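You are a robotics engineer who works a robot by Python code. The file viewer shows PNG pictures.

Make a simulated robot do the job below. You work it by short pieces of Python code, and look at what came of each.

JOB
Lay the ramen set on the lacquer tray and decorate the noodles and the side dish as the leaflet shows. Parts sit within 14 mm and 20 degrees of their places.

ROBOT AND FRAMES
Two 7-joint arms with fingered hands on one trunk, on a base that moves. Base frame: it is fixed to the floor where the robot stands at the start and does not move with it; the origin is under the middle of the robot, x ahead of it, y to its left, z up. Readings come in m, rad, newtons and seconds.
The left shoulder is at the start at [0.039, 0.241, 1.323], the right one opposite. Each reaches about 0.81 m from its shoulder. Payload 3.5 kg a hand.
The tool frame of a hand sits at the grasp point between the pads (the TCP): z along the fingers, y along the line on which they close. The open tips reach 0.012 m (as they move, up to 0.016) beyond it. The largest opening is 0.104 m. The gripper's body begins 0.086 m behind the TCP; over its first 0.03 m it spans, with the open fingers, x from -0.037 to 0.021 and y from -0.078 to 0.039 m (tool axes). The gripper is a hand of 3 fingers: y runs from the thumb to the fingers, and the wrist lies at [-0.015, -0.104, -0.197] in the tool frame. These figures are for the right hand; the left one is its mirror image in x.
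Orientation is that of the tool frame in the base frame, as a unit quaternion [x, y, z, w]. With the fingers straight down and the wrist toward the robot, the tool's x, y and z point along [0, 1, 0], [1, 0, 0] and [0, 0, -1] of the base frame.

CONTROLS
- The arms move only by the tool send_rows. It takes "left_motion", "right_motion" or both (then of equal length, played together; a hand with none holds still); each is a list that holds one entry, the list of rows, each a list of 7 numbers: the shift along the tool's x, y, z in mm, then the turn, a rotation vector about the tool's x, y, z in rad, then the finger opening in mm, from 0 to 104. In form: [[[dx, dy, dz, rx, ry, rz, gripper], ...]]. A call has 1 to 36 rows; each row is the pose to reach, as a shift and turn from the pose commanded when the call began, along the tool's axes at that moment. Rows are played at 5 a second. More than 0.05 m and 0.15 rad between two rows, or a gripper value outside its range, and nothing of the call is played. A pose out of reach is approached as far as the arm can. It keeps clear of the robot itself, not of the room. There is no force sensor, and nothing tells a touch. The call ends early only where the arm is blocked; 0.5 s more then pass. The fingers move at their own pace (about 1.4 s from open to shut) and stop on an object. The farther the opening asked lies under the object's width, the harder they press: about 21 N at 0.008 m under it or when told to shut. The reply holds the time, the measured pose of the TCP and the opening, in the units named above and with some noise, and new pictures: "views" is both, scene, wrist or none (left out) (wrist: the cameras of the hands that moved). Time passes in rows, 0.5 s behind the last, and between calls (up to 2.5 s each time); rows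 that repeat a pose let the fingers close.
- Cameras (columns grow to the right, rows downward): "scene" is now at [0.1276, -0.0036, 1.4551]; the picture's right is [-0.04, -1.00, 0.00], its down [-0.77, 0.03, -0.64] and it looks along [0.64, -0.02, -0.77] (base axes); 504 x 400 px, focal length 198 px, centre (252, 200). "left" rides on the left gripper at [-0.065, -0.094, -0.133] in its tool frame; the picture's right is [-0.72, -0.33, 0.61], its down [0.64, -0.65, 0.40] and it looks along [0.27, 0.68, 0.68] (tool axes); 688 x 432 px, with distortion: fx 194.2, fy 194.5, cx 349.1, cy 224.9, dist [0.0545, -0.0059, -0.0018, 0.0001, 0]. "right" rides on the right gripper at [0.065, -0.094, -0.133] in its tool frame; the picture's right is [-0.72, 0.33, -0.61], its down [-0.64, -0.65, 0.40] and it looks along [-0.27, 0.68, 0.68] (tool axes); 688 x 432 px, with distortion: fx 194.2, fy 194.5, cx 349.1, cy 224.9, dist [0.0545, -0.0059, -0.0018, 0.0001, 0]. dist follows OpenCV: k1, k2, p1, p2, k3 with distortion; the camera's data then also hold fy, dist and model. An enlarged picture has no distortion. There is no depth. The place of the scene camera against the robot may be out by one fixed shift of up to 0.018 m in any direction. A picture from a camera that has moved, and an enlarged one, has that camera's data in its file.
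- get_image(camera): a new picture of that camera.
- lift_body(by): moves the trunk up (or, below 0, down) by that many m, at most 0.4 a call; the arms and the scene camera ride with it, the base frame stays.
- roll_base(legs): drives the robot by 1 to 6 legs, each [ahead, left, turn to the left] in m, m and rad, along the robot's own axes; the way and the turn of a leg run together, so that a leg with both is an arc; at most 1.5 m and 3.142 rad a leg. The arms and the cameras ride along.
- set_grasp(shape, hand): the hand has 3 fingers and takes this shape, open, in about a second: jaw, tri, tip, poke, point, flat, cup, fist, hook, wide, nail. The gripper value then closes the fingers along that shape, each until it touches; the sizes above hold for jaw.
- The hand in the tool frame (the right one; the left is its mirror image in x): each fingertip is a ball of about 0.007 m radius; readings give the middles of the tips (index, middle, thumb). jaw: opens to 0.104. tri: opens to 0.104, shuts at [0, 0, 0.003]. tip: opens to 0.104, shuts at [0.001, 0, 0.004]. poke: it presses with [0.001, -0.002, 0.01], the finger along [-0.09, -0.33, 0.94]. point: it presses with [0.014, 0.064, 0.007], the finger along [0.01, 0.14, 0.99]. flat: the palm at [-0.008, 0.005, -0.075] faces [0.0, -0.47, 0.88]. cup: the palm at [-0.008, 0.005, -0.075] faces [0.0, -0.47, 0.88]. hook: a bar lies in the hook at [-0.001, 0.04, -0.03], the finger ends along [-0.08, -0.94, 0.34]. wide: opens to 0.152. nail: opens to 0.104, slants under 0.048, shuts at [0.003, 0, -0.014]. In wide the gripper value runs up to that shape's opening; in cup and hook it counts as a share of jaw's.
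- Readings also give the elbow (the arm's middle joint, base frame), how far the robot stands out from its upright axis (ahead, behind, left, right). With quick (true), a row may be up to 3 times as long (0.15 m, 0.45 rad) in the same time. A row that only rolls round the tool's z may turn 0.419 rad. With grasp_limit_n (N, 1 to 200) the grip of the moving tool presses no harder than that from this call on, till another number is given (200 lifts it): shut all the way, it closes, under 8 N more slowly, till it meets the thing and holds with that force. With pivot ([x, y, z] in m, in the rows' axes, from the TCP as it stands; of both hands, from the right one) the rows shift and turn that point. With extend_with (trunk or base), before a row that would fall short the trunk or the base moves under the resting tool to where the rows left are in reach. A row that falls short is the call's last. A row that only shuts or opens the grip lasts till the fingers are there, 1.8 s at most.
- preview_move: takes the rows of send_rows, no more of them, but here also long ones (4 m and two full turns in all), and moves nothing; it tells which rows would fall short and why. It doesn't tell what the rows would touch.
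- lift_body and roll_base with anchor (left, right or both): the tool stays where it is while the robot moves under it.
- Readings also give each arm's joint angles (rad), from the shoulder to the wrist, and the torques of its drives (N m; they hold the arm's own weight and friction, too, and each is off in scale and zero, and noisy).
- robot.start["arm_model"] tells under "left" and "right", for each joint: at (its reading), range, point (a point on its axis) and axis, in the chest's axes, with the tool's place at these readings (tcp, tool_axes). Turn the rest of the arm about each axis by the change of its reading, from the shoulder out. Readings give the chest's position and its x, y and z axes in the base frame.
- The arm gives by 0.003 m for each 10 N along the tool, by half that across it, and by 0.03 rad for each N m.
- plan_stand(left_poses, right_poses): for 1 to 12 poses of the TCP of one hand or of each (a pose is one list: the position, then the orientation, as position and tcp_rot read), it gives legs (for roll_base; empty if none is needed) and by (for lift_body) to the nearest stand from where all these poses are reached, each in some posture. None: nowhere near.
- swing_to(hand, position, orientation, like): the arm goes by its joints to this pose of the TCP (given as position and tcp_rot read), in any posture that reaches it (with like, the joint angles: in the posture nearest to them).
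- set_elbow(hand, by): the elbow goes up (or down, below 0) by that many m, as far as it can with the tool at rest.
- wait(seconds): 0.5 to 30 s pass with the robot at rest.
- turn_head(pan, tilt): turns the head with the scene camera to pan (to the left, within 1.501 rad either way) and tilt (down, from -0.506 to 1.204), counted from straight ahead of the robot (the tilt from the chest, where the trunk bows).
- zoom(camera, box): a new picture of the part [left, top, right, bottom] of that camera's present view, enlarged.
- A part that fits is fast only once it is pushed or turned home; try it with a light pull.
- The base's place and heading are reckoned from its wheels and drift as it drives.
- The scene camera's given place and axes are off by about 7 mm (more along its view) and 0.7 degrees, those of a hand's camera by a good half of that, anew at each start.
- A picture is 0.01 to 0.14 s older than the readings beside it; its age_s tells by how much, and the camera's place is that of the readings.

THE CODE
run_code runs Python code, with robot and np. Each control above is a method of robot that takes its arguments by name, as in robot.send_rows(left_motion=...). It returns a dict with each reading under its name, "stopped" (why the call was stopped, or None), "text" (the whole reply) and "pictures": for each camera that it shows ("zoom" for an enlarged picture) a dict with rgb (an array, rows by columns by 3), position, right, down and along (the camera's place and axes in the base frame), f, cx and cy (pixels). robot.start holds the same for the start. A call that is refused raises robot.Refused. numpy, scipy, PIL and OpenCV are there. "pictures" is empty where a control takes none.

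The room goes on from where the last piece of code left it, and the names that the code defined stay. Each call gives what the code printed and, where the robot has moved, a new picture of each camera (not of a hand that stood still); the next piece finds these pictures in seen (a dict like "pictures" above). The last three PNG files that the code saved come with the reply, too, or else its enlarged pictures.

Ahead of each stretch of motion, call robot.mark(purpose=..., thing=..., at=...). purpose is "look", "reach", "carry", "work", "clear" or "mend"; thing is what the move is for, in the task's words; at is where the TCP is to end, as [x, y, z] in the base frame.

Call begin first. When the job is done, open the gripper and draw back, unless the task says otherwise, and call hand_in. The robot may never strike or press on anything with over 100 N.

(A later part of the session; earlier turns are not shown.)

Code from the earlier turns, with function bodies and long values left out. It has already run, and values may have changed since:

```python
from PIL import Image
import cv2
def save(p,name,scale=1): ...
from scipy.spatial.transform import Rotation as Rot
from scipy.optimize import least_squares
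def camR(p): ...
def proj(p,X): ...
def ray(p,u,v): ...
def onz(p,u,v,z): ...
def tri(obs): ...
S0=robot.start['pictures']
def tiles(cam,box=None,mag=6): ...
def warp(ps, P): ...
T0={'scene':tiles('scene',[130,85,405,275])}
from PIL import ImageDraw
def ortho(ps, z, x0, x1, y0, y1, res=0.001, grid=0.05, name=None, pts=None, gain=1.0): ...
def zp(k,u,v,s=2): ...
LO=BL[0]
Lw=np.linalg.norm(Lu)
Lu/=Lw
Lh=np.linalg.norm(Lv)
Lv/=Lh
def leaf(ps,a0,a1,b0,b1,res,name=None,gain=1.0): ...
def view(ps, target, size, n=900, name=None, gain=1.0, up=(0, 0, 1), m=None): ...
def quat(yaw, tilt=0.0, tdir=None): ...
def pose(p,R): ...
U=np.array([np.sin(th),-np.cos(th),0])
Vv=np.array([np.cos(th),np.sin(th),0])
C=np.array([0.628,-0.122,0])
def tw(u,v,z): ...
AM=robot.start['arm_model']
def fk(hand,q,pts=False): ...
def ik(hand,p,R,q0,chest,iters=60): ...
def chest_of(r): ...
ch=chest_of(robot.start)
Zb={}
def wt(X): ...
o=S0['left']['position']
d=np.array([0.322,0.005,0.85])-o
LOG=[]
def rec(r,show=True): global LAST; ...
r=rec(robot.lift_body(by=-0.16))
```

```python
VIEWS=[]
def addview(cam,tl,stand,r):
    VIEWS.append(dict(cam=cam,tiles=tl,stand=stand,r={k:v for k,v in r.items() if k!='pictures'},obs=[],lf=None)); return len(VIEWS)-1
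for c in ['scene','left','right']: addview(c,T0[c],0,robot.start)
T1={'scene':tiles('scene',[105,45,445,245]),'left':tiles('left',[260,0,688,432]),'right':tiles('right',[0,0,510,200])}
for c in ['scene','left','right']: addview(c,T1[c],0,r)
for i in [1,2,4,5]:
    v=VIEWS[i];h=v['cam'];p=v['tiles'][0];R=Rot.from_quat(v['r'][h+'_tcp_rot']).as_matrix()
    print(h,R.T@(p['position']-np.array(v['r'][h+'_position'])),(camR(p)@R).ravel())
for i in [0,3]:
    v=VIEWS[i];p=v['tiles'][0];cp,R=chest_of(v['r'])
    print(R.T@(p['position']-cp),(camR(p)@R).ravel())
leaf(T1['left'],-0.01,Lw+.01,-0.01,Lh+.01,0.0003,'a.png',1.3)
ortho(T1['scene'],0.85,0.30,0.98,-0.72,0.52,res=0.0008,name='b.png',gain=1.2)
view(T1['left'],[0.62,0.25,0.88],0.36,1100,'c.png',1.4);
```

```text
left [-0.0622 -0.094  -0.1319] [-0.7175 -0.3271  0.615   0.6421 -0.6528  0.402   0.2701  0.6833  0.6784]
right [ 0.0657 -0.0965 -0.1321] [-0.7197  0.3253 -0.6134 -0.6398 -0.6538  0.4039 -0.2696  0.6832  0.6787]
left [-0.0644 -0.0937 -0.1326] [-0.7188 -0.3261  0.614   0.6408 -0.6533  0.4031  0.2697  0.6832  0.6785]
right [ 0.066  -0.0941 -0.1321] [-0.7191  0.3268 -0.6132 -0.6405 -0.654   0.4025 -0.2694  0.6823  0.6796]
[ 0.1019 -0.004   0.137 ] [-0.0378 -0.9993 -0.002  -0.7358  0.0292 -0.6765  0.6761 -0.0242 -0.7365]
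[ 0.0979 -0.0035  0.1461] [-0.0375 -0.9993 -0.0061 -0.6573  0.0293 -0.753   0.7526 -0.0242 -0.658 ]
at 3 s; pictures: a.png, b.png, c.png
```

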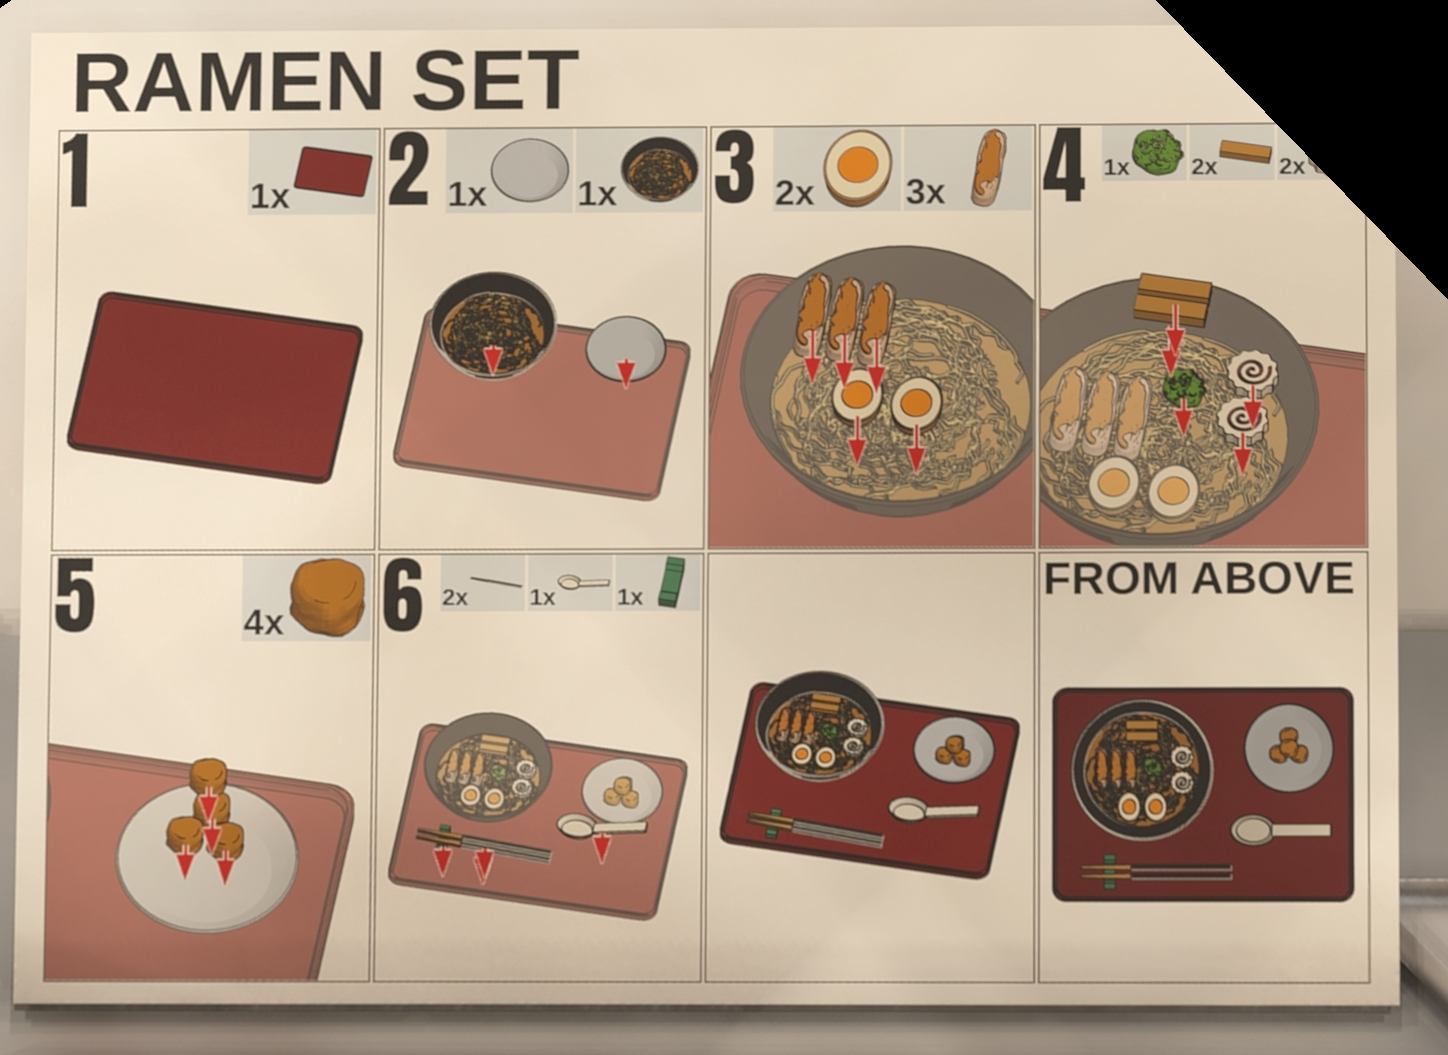

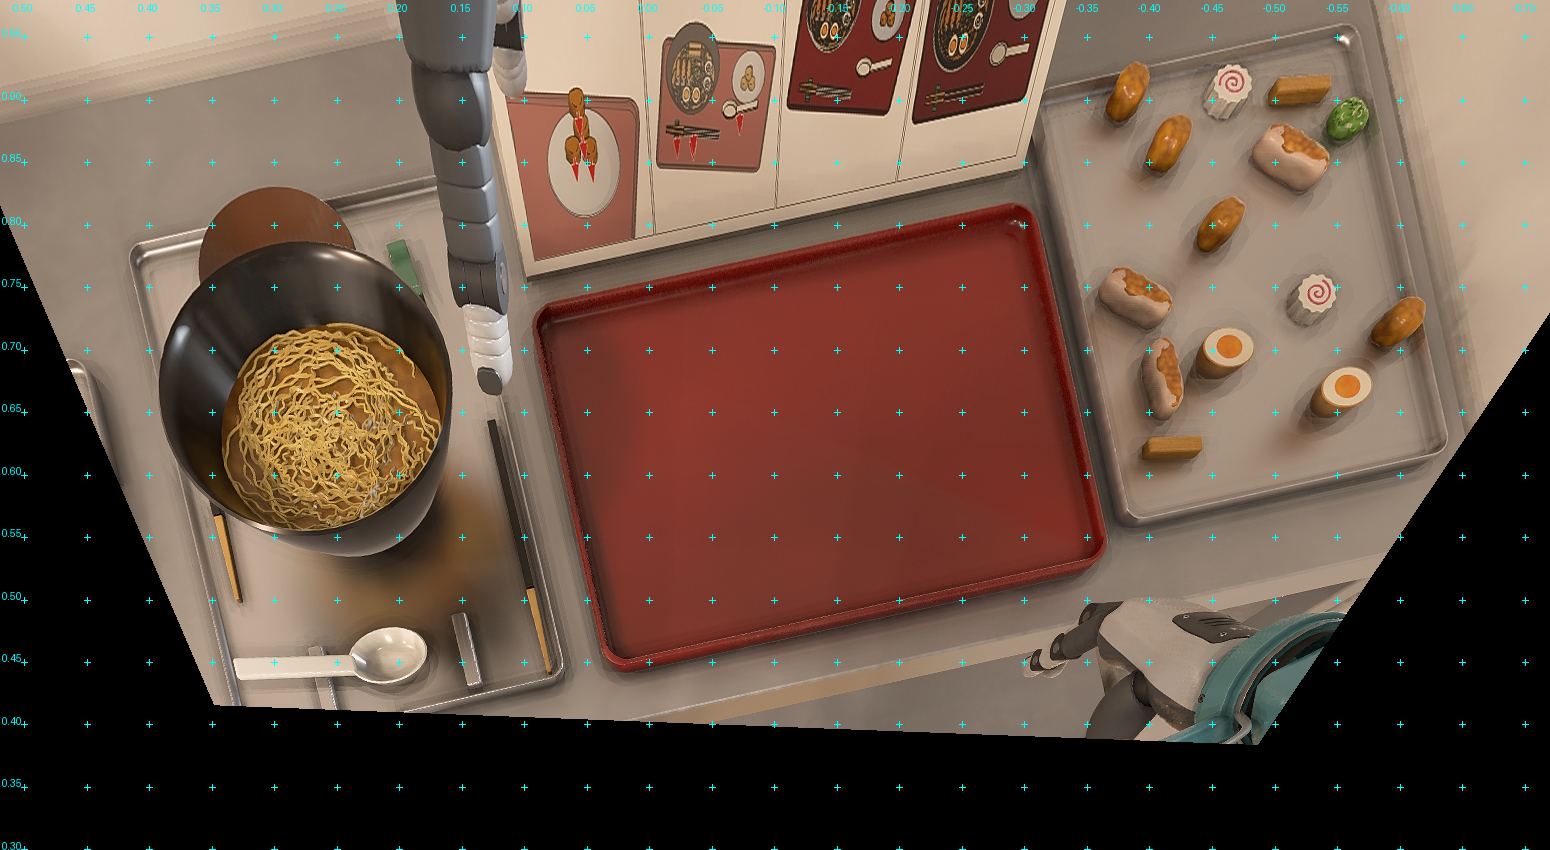

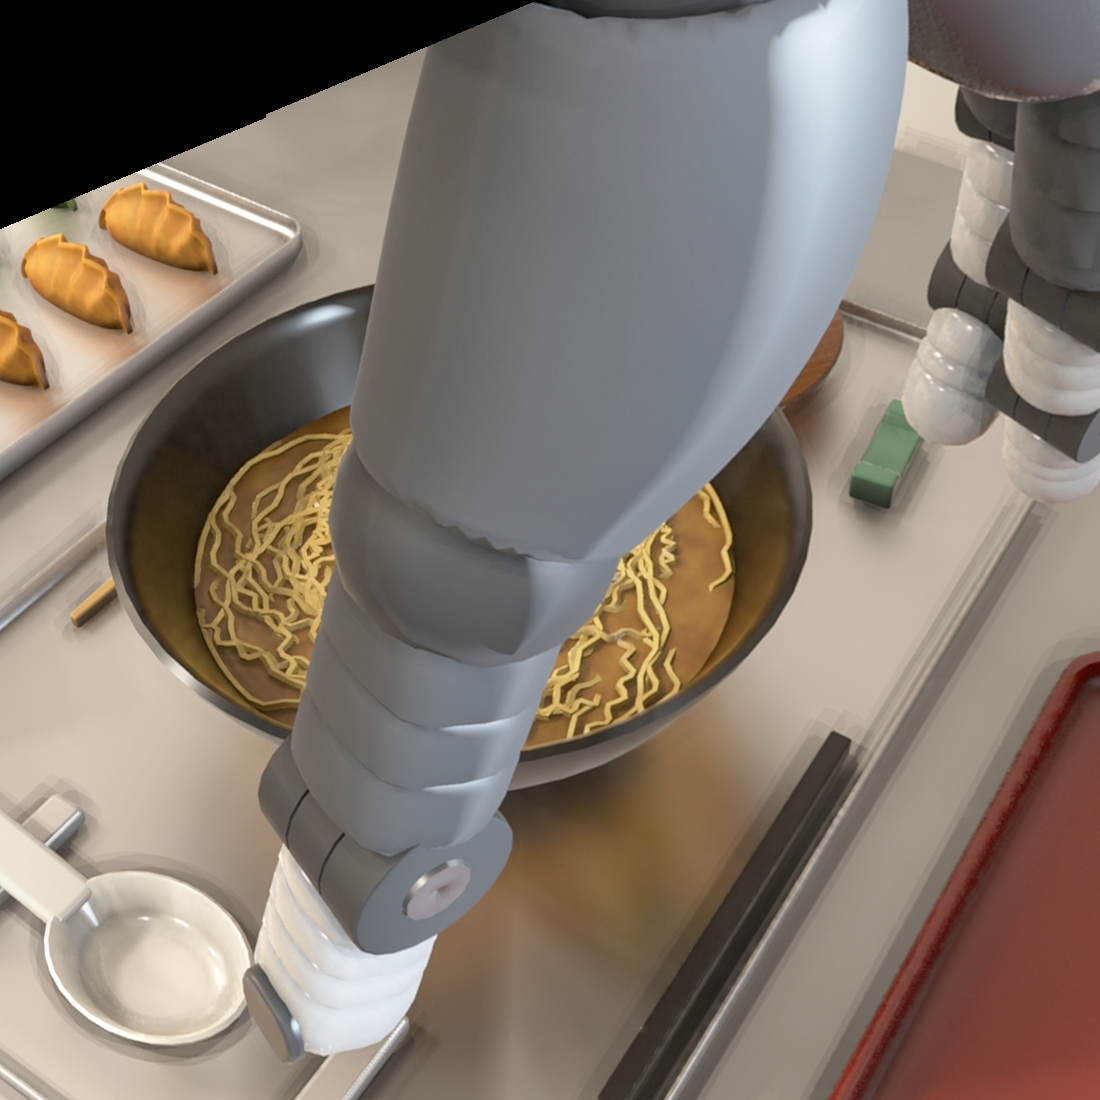

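```python
RES=0.0004
ga,gb=np.meshgrid(np.arange(-0.01,Lw+.01,RES),np.arange(Lh+.01,-0.01,-RES))
def prep(a):
    g=cv2.cvtColor(a,cv2.COLOR_RGB2GRAY).astype(np.float32); return cv2.GaussianBlur(g,(0,0),1.0)
TPLrgb=warp(T1['left'],LO+ga[...,None]*Lu+gb[...,None]*Lv); TPL=prep(TPLrgb)
mask=np.zeros(TPL.shape,np.uint8); mask[55:-75,55:-70]=255
bad=cv2.dilate((TPLrgb.sum(2)==0).astype(np.uint8),np.ones((61,61))); mask[bad>0]=0
KP=cv2.goodFeaturesToTrack(TPL,90,0.02,45,mask=mask,blockSize=15)[:,0].astype(int)
KAB=np.array([[ga[y,x],gb[y,x]] for x,y in KP]); print(len(KP))
LEAF=np.r_[LO,Lu,Lv,0,0]
def leafX(L,ab):
    a=ab[...,0:1];b=ab[...,1:2]; w=1+L[9]*a+L[10]*b
    return L[0:3]+(a*L[3:6]+b*L[6:9])/w
CAL={c:np.zeros(6) for c in ['scene','left','right']}
STAND={0:np.zeros(3)}; SP={0:np.zeros(2)}
def standT(s,k):  # reported base frame -> world
    R=Rot.from_euler('z',s[2]).as_matrix(); c=np.r_[SP[k],0]; return R,c+np.r_[s[:2],0]-R@c
def cpose(v,cal=None,st=None,dv=None):
    p=v['tiles'][0]; cal=CAL[v['cam']] if cal is None else cal; st=STAND[v['stand']] if st is None else st
    dv=v.get('dv',np.zeros(6)) if dv is None else dv
    R=camR(p).T; u,_,w=np.linalg.svd(R); R=u@w
    c=cal+dv
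    o=np.asarray(p['position'])+R@c[:3]; R=R@Rot.from_rotvec(c[3:]).as_matrix()
    Rs,ts=standT(st,v['stand']); return Rs@o+ts,Rs@R
def cor(v):
    if isinstance(v,int): v=VIEWS[v]
    o,R=cpose(v); return [dict(p,position=o,right=R[:,0],down=R[:,1],along=R[:,2]) for p in v['tiles']]
def match(v,S=30,W=24,thr=0.85):
    if isinstance(v,int): v=VIEWS[v]
    ps=cor(v); a=warp(ps,leafX(LEAF,np.stack([ga,gb],-1))); g=prep(a); o,R=cpose(v); out=[]
    gp=np.pad(g,S+W,mode='edge'); 
    for k,(x,y) in enumerate(KP):
        t=TPL[y-W:y+W+1,x-W:x+W+1]; s=gp[y:y+2*(S+W)+1,x:x+2*(S+W)+1]
        m=cv2.matchTemplate(s,t,cv2.TM_CCOEFF_NORMED); _,mx,_,(i,j)=cv2.minMaxLoc(m)
        if mx<thr or i in(0,2*S) or j in (0,2*S): continue
        di=0.5*(m[j,i-1]-m[j,i+1])/(m[j,i-1]-2*mx+m[j,i+1]); dj=0.5*(m[j-1,i]-m[j+1,i])/(m[j-1,i]-2*mx+m[j+1,i])
        ab=KAB[k]+RES*np.array([i+di-S,-(j+dj-S)]); c=R.T@(leafX(LEAF,ab)-o); out.append(np.r_[k,c/np.linalg.norm(c)])
    v['lf']=np.array(out) if len(out)>=6 else None; return len(out)
print([match(i) for i in range(6)])
PTS={}
def addobs(i,name,p,u,w):
    v=VIEWS[i]; o,d=ray(p,u,w); _,R=cpose(v); v['obs']=[x for x in v['obs'] if x[0]!=name]+[(name,R.T@d)]
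def trin(name):
    A=np.zeros((3,3));b=np.zeros(3);n=0
    for v in VIEWS:
        for nm,d in v['obs']:
            if nm==name:
                o,R=cpose(v);d=R@d;M=np.eye(3)-np.outer(d,d);A+=M;b+=M@o;n+=1
    return np.linalg.solve(A,b) if n>1 else None
from scipy.sparse import lil_matrix
def BA(verbose=True):
    global LEAF
    cams=['scene','left','right']; sts=[k for k in STAND if k!=0]
    names=sorted({n for v in VIEWS for n,_ in v['obs']}); names=[n for n in names if trin(n) is not None]
    vs=[v for v in VIEWS if v['lf'] is not None or any(n in names for n,_ in v['obs'])]
    o1=11+18; o2=o1+3*len(sts); o3=o2+6*len(vs)
    x0=np.r_[LEAF,np.concatenate([CAL[c] for c in cams]),np.array([STAND[k] for k in sts]).ravel(),np.concatenate([v.get('dv',np.zeros(6)) for v in vs]),np.array([trin(n) for n in names]).ravel()]
    def f(x,sp=False):
        out=[];dep=[]
        X=leafX(x[:11],KAB)
        for j,v in enumerate(vs):
            ci=11+6*cams.index(v['cam']); si=o1+3*sts.index(v['stand']) if v['stand'] else None
            dv=x[o2+6*j:o2+6*j+6]
            o,R=cpose(v,x[ci:ci+6],x[si:si+3] if si else np.zeros(3),dv)
            base=list(range(ci,ci+6))+(list(range(si,si+3)) if si else [])+list(range(o2+6*j,o2+6*j+6))
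            if v['lf'] is not None:
                c=(X[v['lf'][:,0].astype(int)]-o)@R; c/=np.linalg.norm(c,axis=1)[:,None]
                e=(c-v['lf'][:,1:])/0.0006; e=e/np.sqrt(1+(e**2).sum(1,keepdims=True)/9)**.75
                out.append(e.ravel()); dep.append(base+list(range(11)))
            for n,d in v['obs']:
                if n in names:
                    k=o3+3*names.index(n); c=(x[k:k+3]-o)@R; c/=np.linalg.norm(c); out.append((c-d)/0.0008); dep.append(base+[k,k+1,k+2])
            out.append(dv/(np.array([.002]*3+[.002]*3) if v['cam']=='scene' else np.array([.0007]*3+[.0012]*3))); dep.append(base[-6:])
        out.append(x[11:29]/np.array([.012]*3+[.009]*3+([.003]*3+[.005]*3)*2)); dep.append(list(range(11,29)))
        for k in range(len(sts)): out.append(x[o1+3*k:o1+3*k+3]/0.03); dep.append(list(range(o1+3*k,o1+3*k+3)))
        if sp:
            M=lil_matrix((sum(len(o) for o in out),len(x)),dtype=int); r=0
            for o,d in zip(out,dep):
                for c in d: M[r:r+len(o),c]=1
                r+=len(o)
            return M
        return np.concatenate(out)
    from scipy.optimize._numdiff import approx_derivative,group_columns
    M=f(x0,True).tocsr(); g=group_columns(M); x=x0.copy()
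    for it in range(8):
        e=f(x); J=approx_derivative(f,x,method='2-point',abs_step=1e-6,f0=e,sparsity=(M,g)); H=(J.T@J).toarray()
        dx=-np.linalg.solve(H+1e-3*np.eye(len(x)),J.T@e); a=1
        while (f(x+a*dx)**2).sum()>(e**2).sum() and a>1e-3: a/=2
        x=x+a*dx
        if np.abs(a*dx).max()<2e-5: break
    sd=np.sqrt(np.diag(np.linalg.inv(H)))
    LEAF=x[:11]
    for i,c in enumerate(cams): CAL[c]=x[11+6*i:17+6*i]
    for i,k in enumerate(sts): STAND[k]=x[o1+3*i:o1+3*i+3]
    for j,v in enumerate(vs): v['dv']=x[o2+6*j:o2+6*j+6]
    for i,n in enumerate(names): PTS[n]=x[o3+3*i:o3+3*i+3]
    if verbose:
        print('rms',np.sqrt((f(x)**2).mean()),'it',it,'leaf',LEAF,sd[:3])
        for i,c in enumerate(cams): print(c,CAL[c],sd[11+6*i:17+6*i])
        print({k:STAND[k] for k in sts})
        if verbose>1:
            for v in vs: print(v['cam'],v['dv'])
            for n in names: print(n,PTS[n])
BA(); print([match(i) for i in range(6)]); BA(2)
```

```text
90
[1, 90, 82, 0, 90, 25]
rms 0.5582087750555081 it 4 leaf [ 0.7683  0.113   0.846   0.231  -1.0045  0.0003  0.4918  0.1311  0.8864  0.029  -0.0568] [0.0035 0.003  0.0032]
scene [0. 0. 0. 0. 0. 0.] [0.012 0.012 0.012 0.009 0.009 0.009]
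left [-0.0007  0.0018  0.0001 -0.0002 -0.     -0.0036] [0.0024 0.0023 0.0022 0.0034 0.0032 0.0032]
right [ 0.0011  0.0008  0.0011  0.0038 -0.0007  0.007 ] [0.0023 0.0023 0.0022 0.0035 0.0032 0.0032]
{}
[4, 90, 81, 0, 90, 24]
rms 0.48176965386002524 it 1 leaf [ 0.7683  0.1129  0.8461  0.2309 -1.0043  0.0005  0.4919  0.1313  0.8861  0.0289 -0.0573] [0.0035 0.003  0.0032]
scene [0. 0. 0. 0. 0. 0.] [0.012 0.012 0.012 0.009 0.009 0.009]
left [-0.0009  0.0017  0.     -0.0002  0.0002 -0.0036] [0.0024 0.0023 0.0022 0.0034 0.0032 0.0032]
right [ 0.001   0.001   0.0012  0.0044 -0.0005  0.0072] [0.0023 0.0023 0.0022 0.0035 0.0032 0.0032]
{}
left [-0.0002 -0.0002  0.     -0.0002 -0.0004 -0.0001]
right [-0.0001 -0.0003  0.0004  0.0003  0.0001 -0.0005]
left [ 0.0001  0.0003 -0.      0.0002  0.0004 -0.0001]
right [ 0.0001  0.0004 -0.0003 -0.0001 -0.0001  0.0009]
at 3 s; pictures: none, as the robot has not moved
```

```python
print([match(i,S=70,thr=0.8) for i in (0,3)]); BA(False); print([match(i) for i in range(6)]); BA(2)
def montage(ims,name,cols=3,labels=None):
    w,h=ims[0].shape[1],ims[0].shape[0]; rows=(len(ims)+cols-1)//cols
    M=Image.new('RGB',(w*cols,h*rows))
    for i,a in enumerate(ims):
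        im=Image.fromarray(a)
        if labels: ImageDraw.Draw(im).text((3,3),str(labels[i]),fill=(0,255,255))
        M.paste(im,((i%cols)*w,(i//cols)*h))
    M.save(name)
for i,n in [(0,'a'),(1,'b'),(4,'c')]: ortho(cor(i),0.85,0.30,0.98,-0.72,0.52,res=0.0008,name=n+'.png',gain=1.2)
```

```text
[87, 77]
[87, 90, 82, 73, 90, 26]
rms 0.4459289819875187 it 4 leaf [ 0.7682  0.112   0.8459  0.2303 -1.0033  0.0001  0.4913  0.1307  0.8851  0.0284 -0.0573] [0.0034 0.0029 0.0032]
scene [-0.0119 -0.0017 -0.0208  0.0014 -0.0027 -0.0051] [0.0032 0.0031 0.0029 0.0036 0.0036 0.0034]
left [ 0.      0.0015  0.0006  0.0002  0.0003 -0.0032] [0.0024 0.0022 0.0022 0.0032 0.003  0.0031]
right [ 0.0012  0.0008  0.0016  0.0033 -0.0007  0.0076] [0.0023 0.0023 0.0022 0.0034 0.0031 0.0031]
{}
scene [-0.     -0.0002 -0.0003 -0.     -0.0001 -0.0001]
left [-0.0001 -0.0002  0.0001 -0.0002 -0.0004 -0.0001]
right [-0.0001 -0.0003  0.0004  0.0003  0.0001 -0.0006]
scene [-0.0003  0.0001 -0.0003  0.0001 -0.     -0.0002]
left [ 0.0001  0.0002 -0.0001  0.0002  0.0004 -0.0001]
right [ 0.0002  0.0003 -0.0003 -0.0001 -0.0002  0.0011]
at 3 s; pictures: a.png, b.png, c.png
```

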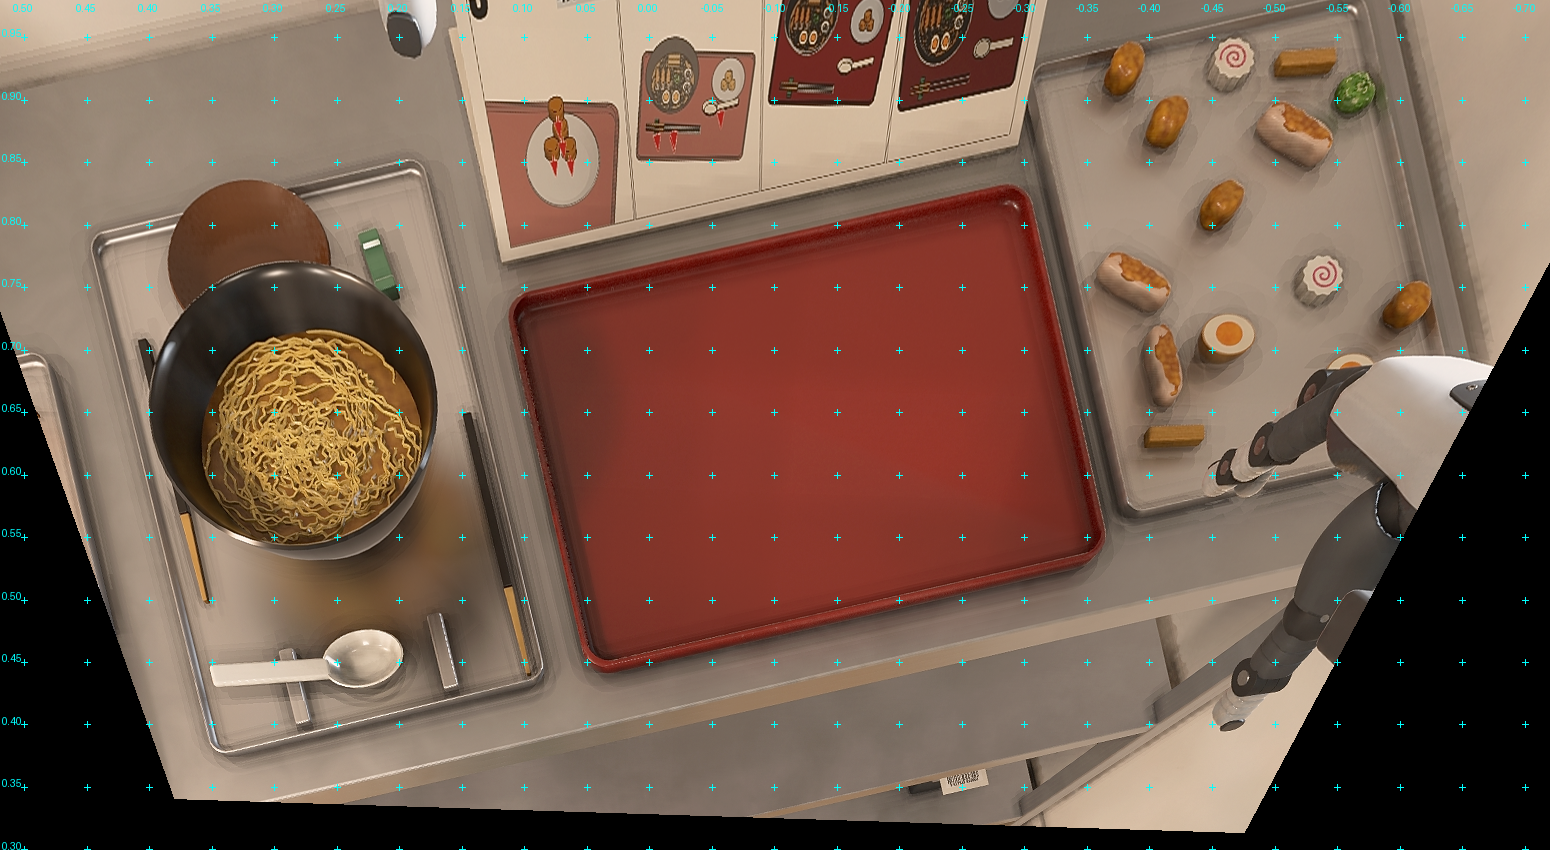

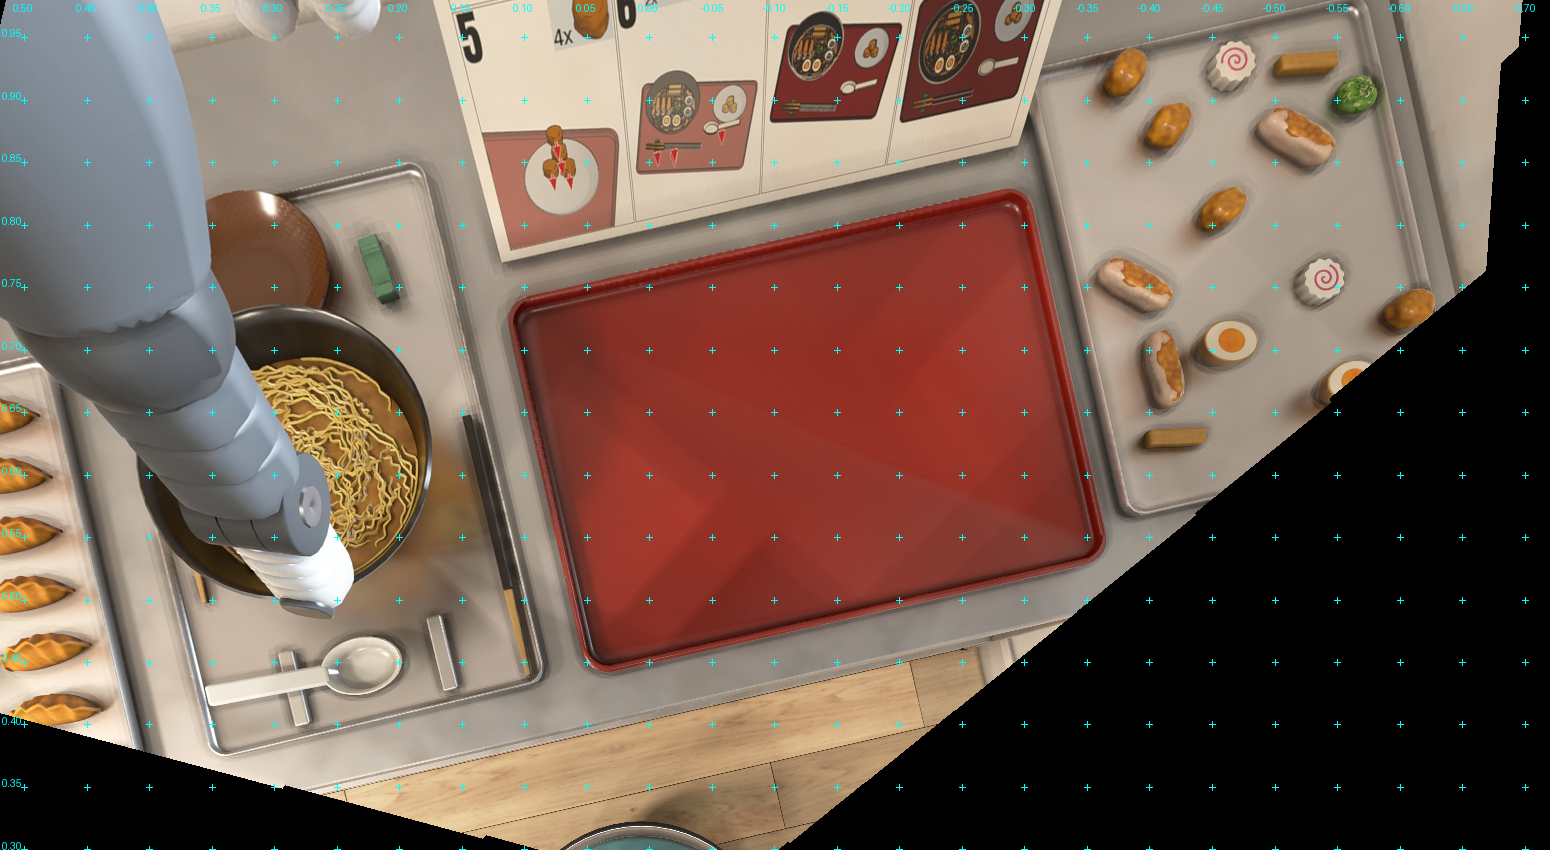

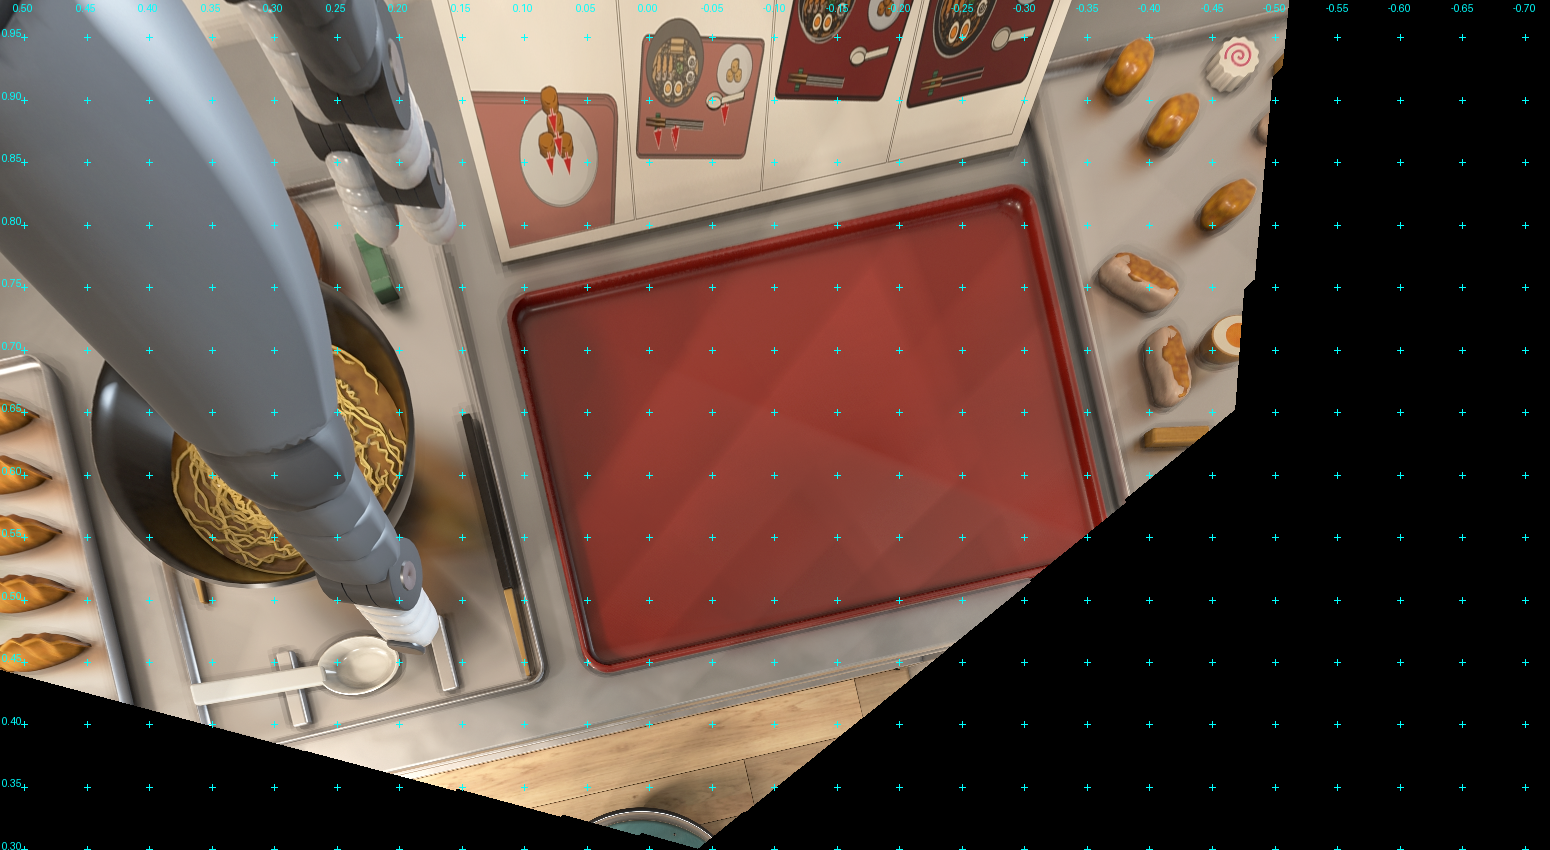

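```python
def tw(u,v,z):
    u,v,z=np.broadcast_arrays(np.asarray(u,float),np.asarray(v,float),np.asarray(z,float))
    return C+u[...,None]*U+v[...,None]*Vv+z[...,None]*np.array([0,0,1.])
def ort(i,z,u0,u1,v0,v1,res=0.0005,grid=0.02,name=None,gain=1.3,curves=None,ret=False):
    ps=cor(i) if isinstance(i,int) else i
    A,B=np.meshgrid(np.arange(u0,u1-1e-9,res)+res/2,np.arange(v1,v0+1e-9,-res)-res/2)
    a=warp(ps,tw(A,B,z)); a=(255*(a/255.)**(1/gain)).astype(np.uint8)
    if ret: return a
    im=Image.fromarray(a); d=ImageDraw.Draw(im)
    if grid:
        us=np.arange(np.ceil(u0/grid-1e-6),np.floor(u1/grid+1e-6)+1)*grid; vs=np.arange(np.ceil(v0/grid-1e-6),np.floor(v1/grid+1e-6)+1)*grid
        for v in vs:
            r=(v1-v)/res; d.text((2,r-10),'%.0f'%(v*1000),fill=(0,255,255))
            for u in us:
                c=(u-u0)/res; d.line([c-2,r,c+2,r],fill=(0,255,255)); d.line([c,r-2,c,r+2],fill=(0,255,255))
        for u in us: d.text(((u-u0)/res-10,2),'%.0f'%(u*1000),fill=(0,255,255))
    if curves:
        o=ps[0]['position']
        for cv in curves:
            X=tw(*np.asarray(cv).T); Q=wt(o+(X-o)*((z-o[2])/(X[:,2]-o[2]))[:,None])
            for q in Q:
                c=(q[0]-u0)/res; r=(v1-q[1])/res; d.ellipse([c-.7,r-.7,c+.7,r+.7],fill=(255,0,255))
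    if name: im.save(name)
    return np.array(im)
def circ(u,v,z,r,n=72):
    t=np.linspace(0,2*np.pi,n,endpoint=False); return np.c_[u+r*np.cos(t),v+r*np.sin(t),np.full(n,z)]
def edgefit(views,model,x0,free=None,rng=0.004,sign=0,iters=3,mask=None,verbose=True,thr=6):
    # model(x)-> (N,3) table-frame points, (N,3) outward normals (horizontal)
    x=np.array(x0,float); free=list(range(len(x))) if free is None else free
    for it in range(iters):
        P,N=model(x); ts=np.linspace(-rng,rng,41); obs=[]
        for i in views:
            ps=cor(i); Q=P[:,None,:]+ts[None,:,None]*N[:,None,:]; X=tw(Q[...,0],Q[...,1],Q[...,2])
            a=warp(ps,X).astype(np.float32); ok=(a.sum(2)>0).all(1)
            a=cv2.GaussianBlur(a,(7,1),1.5,sigmaY=0); g=np.gradient(a,axis=1)
            m=np.linalg.norm(g,axis=2) if sign==0 else sign*g.mean(2)*1.7
            m[:,:2]=0;m[:,-2:]=0; j=m.argmax(1); s=m.max(1); ok&=(s>thr*rng/0.004*.5)&(j>2)&(j<38)
            if mask: ok&=mask(i,P)
            idx=np.where(ok)[0]; obs.append((wt(ps[0]['position']),idx,Q[idx,j[idx]]))
        def f(y):
            xx=x.copy(); xx[free]=y; P,N=model(xx); out=[]
            for o,idx,Q in obs:
                Qz=o+(Q-o)*((P[idx,2]-o[2])/(Q[:,2]-o[2]))[:,None]; out.append(((Qz-P[idx])*N[idx]).sum(1))
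            return np.concatenate(out)*1000
        s=least_squares(f,x[free],loss='cauchy',f_scale=0.4,x_scale=0.001); x[free]=s.x; rng=max(rng*.6,0.0015)
    if verbose: print(x,[len(o[1]) for o in obs],'med res mm',np.median(np.abs(s.fun)).round(2))
    return x
def mcirc(x,n=120):
    t=np.linspace(0,2*np.pi,n,endpoint=False); N=np.c_[np.cos(t),np.sin(t),0*t]
    return np.array([x[0],x[1],x[2]])+x[3]*N,N
def mrect(x,n=30,m=0.025):
    u,v,z,a,b,t=x; P=[];N=[]
    for s in (1,-1):
        for k in np.linspace(-1,1,n): P.append([k*(a-m),s*b,0]);N.append([0,s,0]); P.append([s*a,k*(b-m),0]);N.append([s,0,0])
    R=Rot.from_euler('z',t).as_matrix(); return np.array(P)@R.T+[u,v,z],np.array(N)@R.T
b0=wt([0.5824,0.2478,0.935]); print(b0)
BOWL=edgefit([0,3,1,4],mcirc,np.r_[b0,0.1],rng=0.004,sign=1)
TRAY=edgefit([0,3,1,4,2],mrect,[0.0,0.0,0.865,0.21,0.15,0],rng=0.008,iters=4)
ims=[ort(i,BOWL[2],-0.50,-0.24,-0.10,0.18,res=0.0005,curves=[circ(*BOWL)]) for i in (0,3,1,4)]
montage(ims,'a.png',2)
ims=[ort(i,TRAY[2],-0.24,0.24,-0.18,0.18,res=0.0006,curves=[mrect(TRAY)[0]]) for i in (0,2,1,4)]
montage(ims,'b.png',2)
```

```text
[-0.3706  0.0388  0.935 ]
[-0.3706  0.0376  0.9358  0.0995] [120, 114, 81, 78] med res mm 0.17
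[ 0.002   0.0054  0.8603  0.2111  0.1486 -0.0052] [120, 120, 120, 116, 120] med res mm 0.15
at 3 s; pictures: a.png, b.png
```

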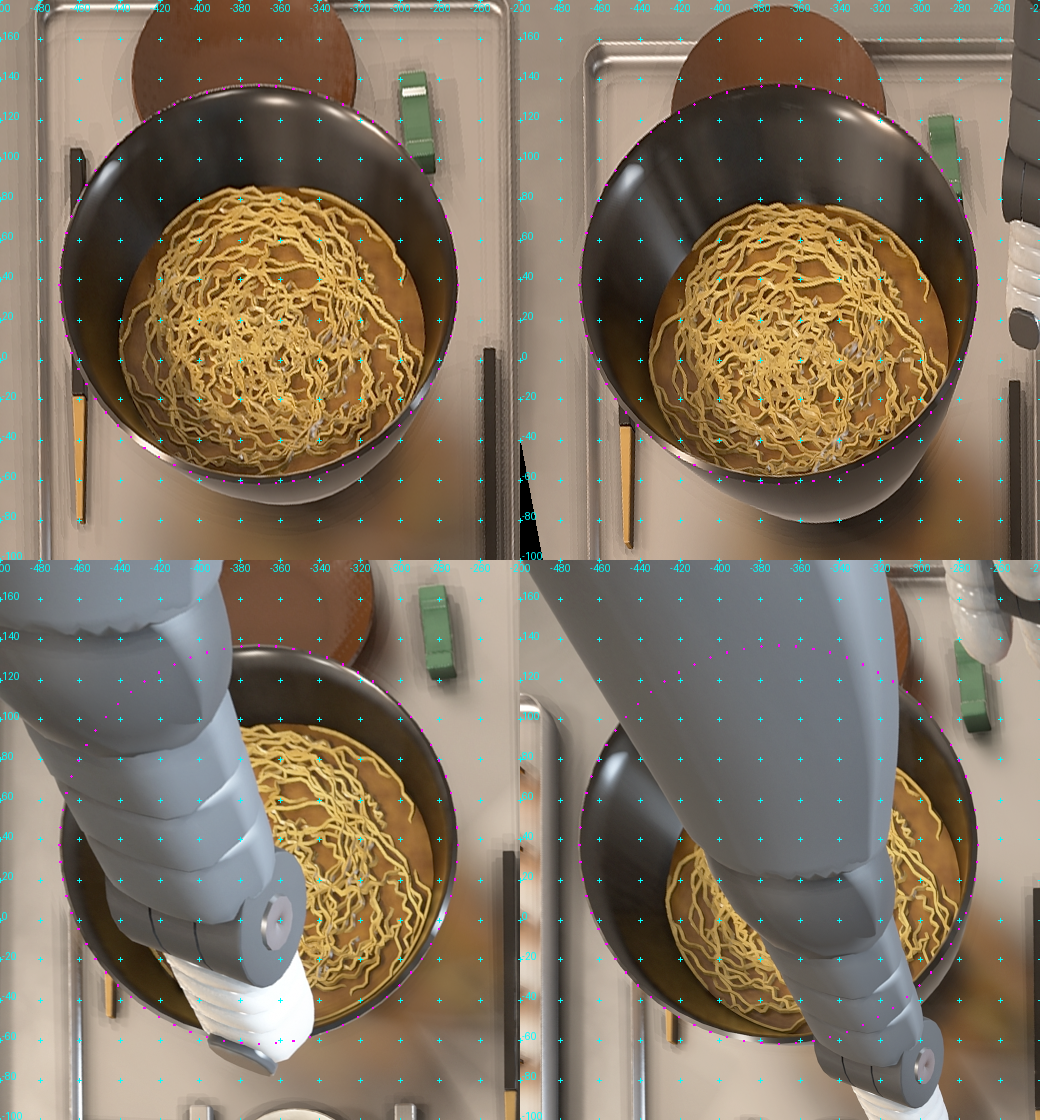

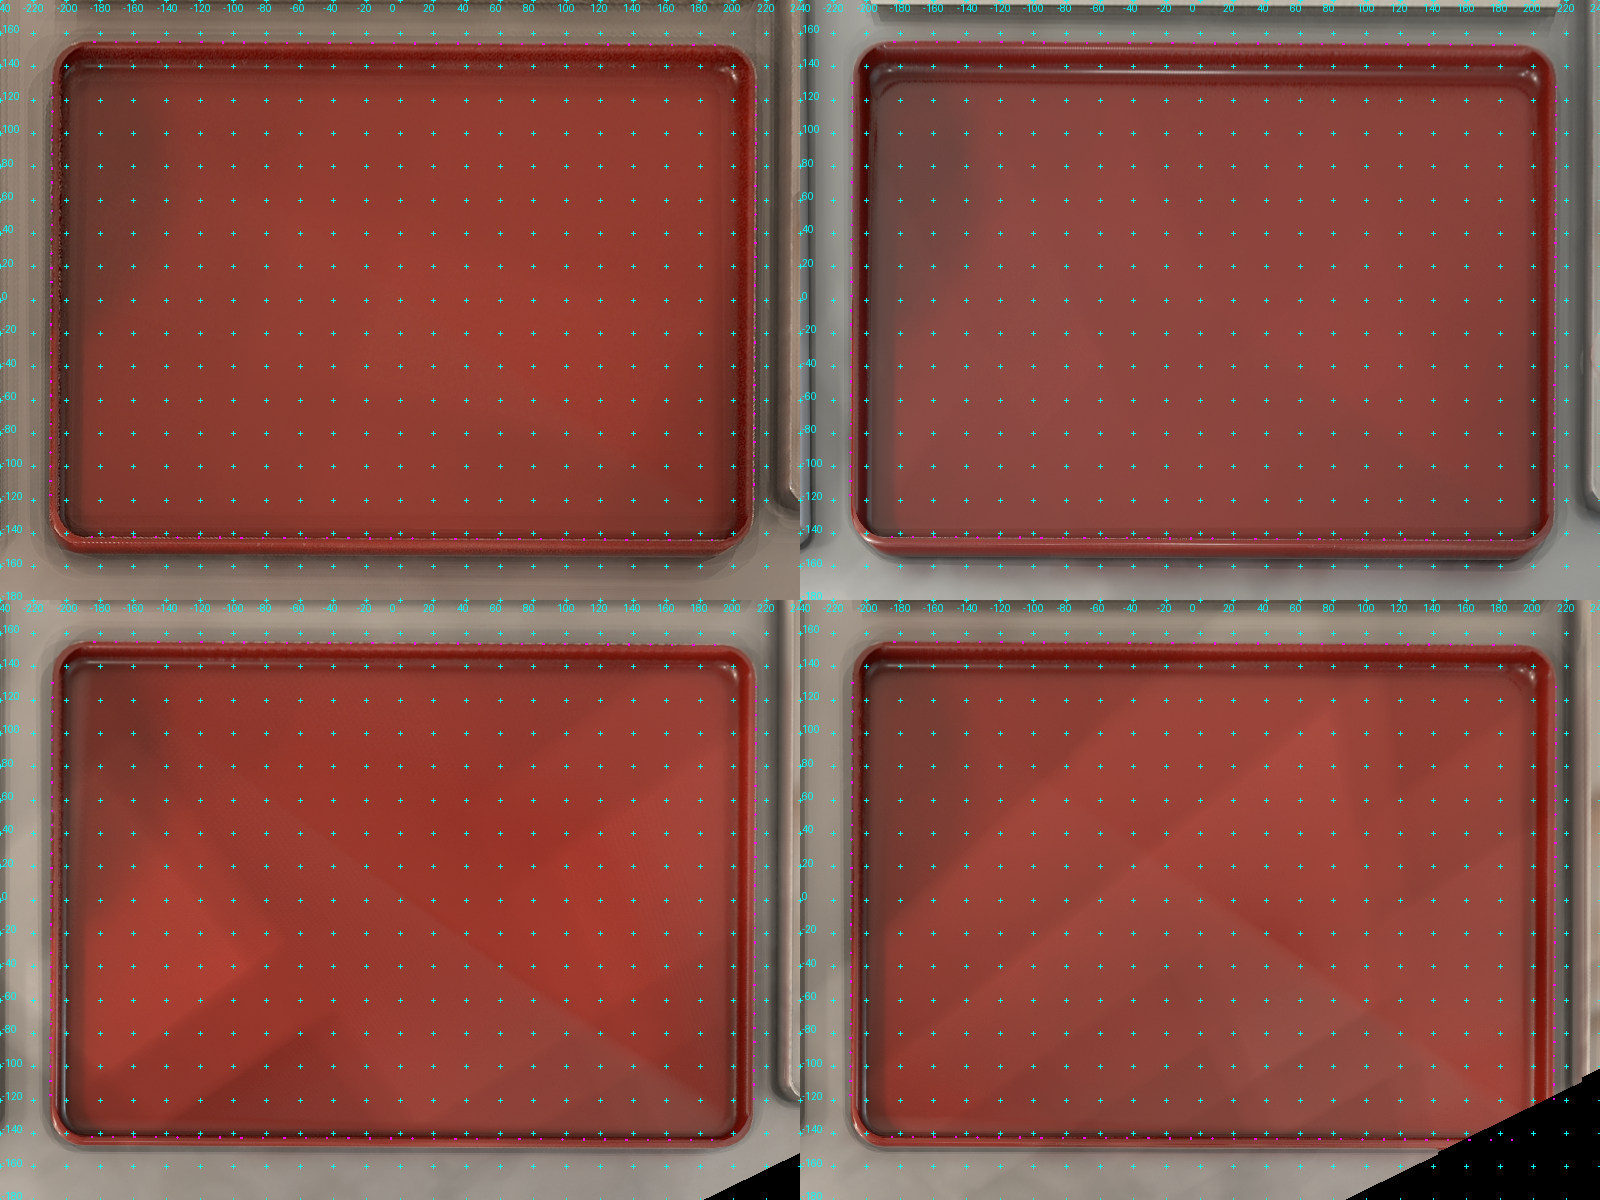

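```python
Bw=tw(*BOWL[:3])
C=tw(0.002,0.0037,0); th=np.radians(13)-0.0052
U=np.array([np.sin(th),-np.cos(th),0]); Vv=np.array([np.cos(th),np.sin(th),0])
BOWL[:3]=wt(Bw); print(BOWL)
ims=[ort(i,0.893,-0.48,-0.26,-0.07,0.14,res=0.0004,curves=[circ(BOWL[0],BOWL[1],0.893,0.082)]) for i in (0,3,1,4)]
montage(ims,'a.png',2)
ims=[ort(i,0.868,-0.48,-0.26,0.10,0.29,res=0.0004) for i in (0,3,1,4)]
montage(ims,'b.png',2)
view(cor(3),tw(-0.37,0.03,0.89),0.28,1000,'c.png',1.6);
```

```text
[-0.3728  0.032   0.9358  0.0995]
at 3 s; pictures: a.png, b.png, c.png
```

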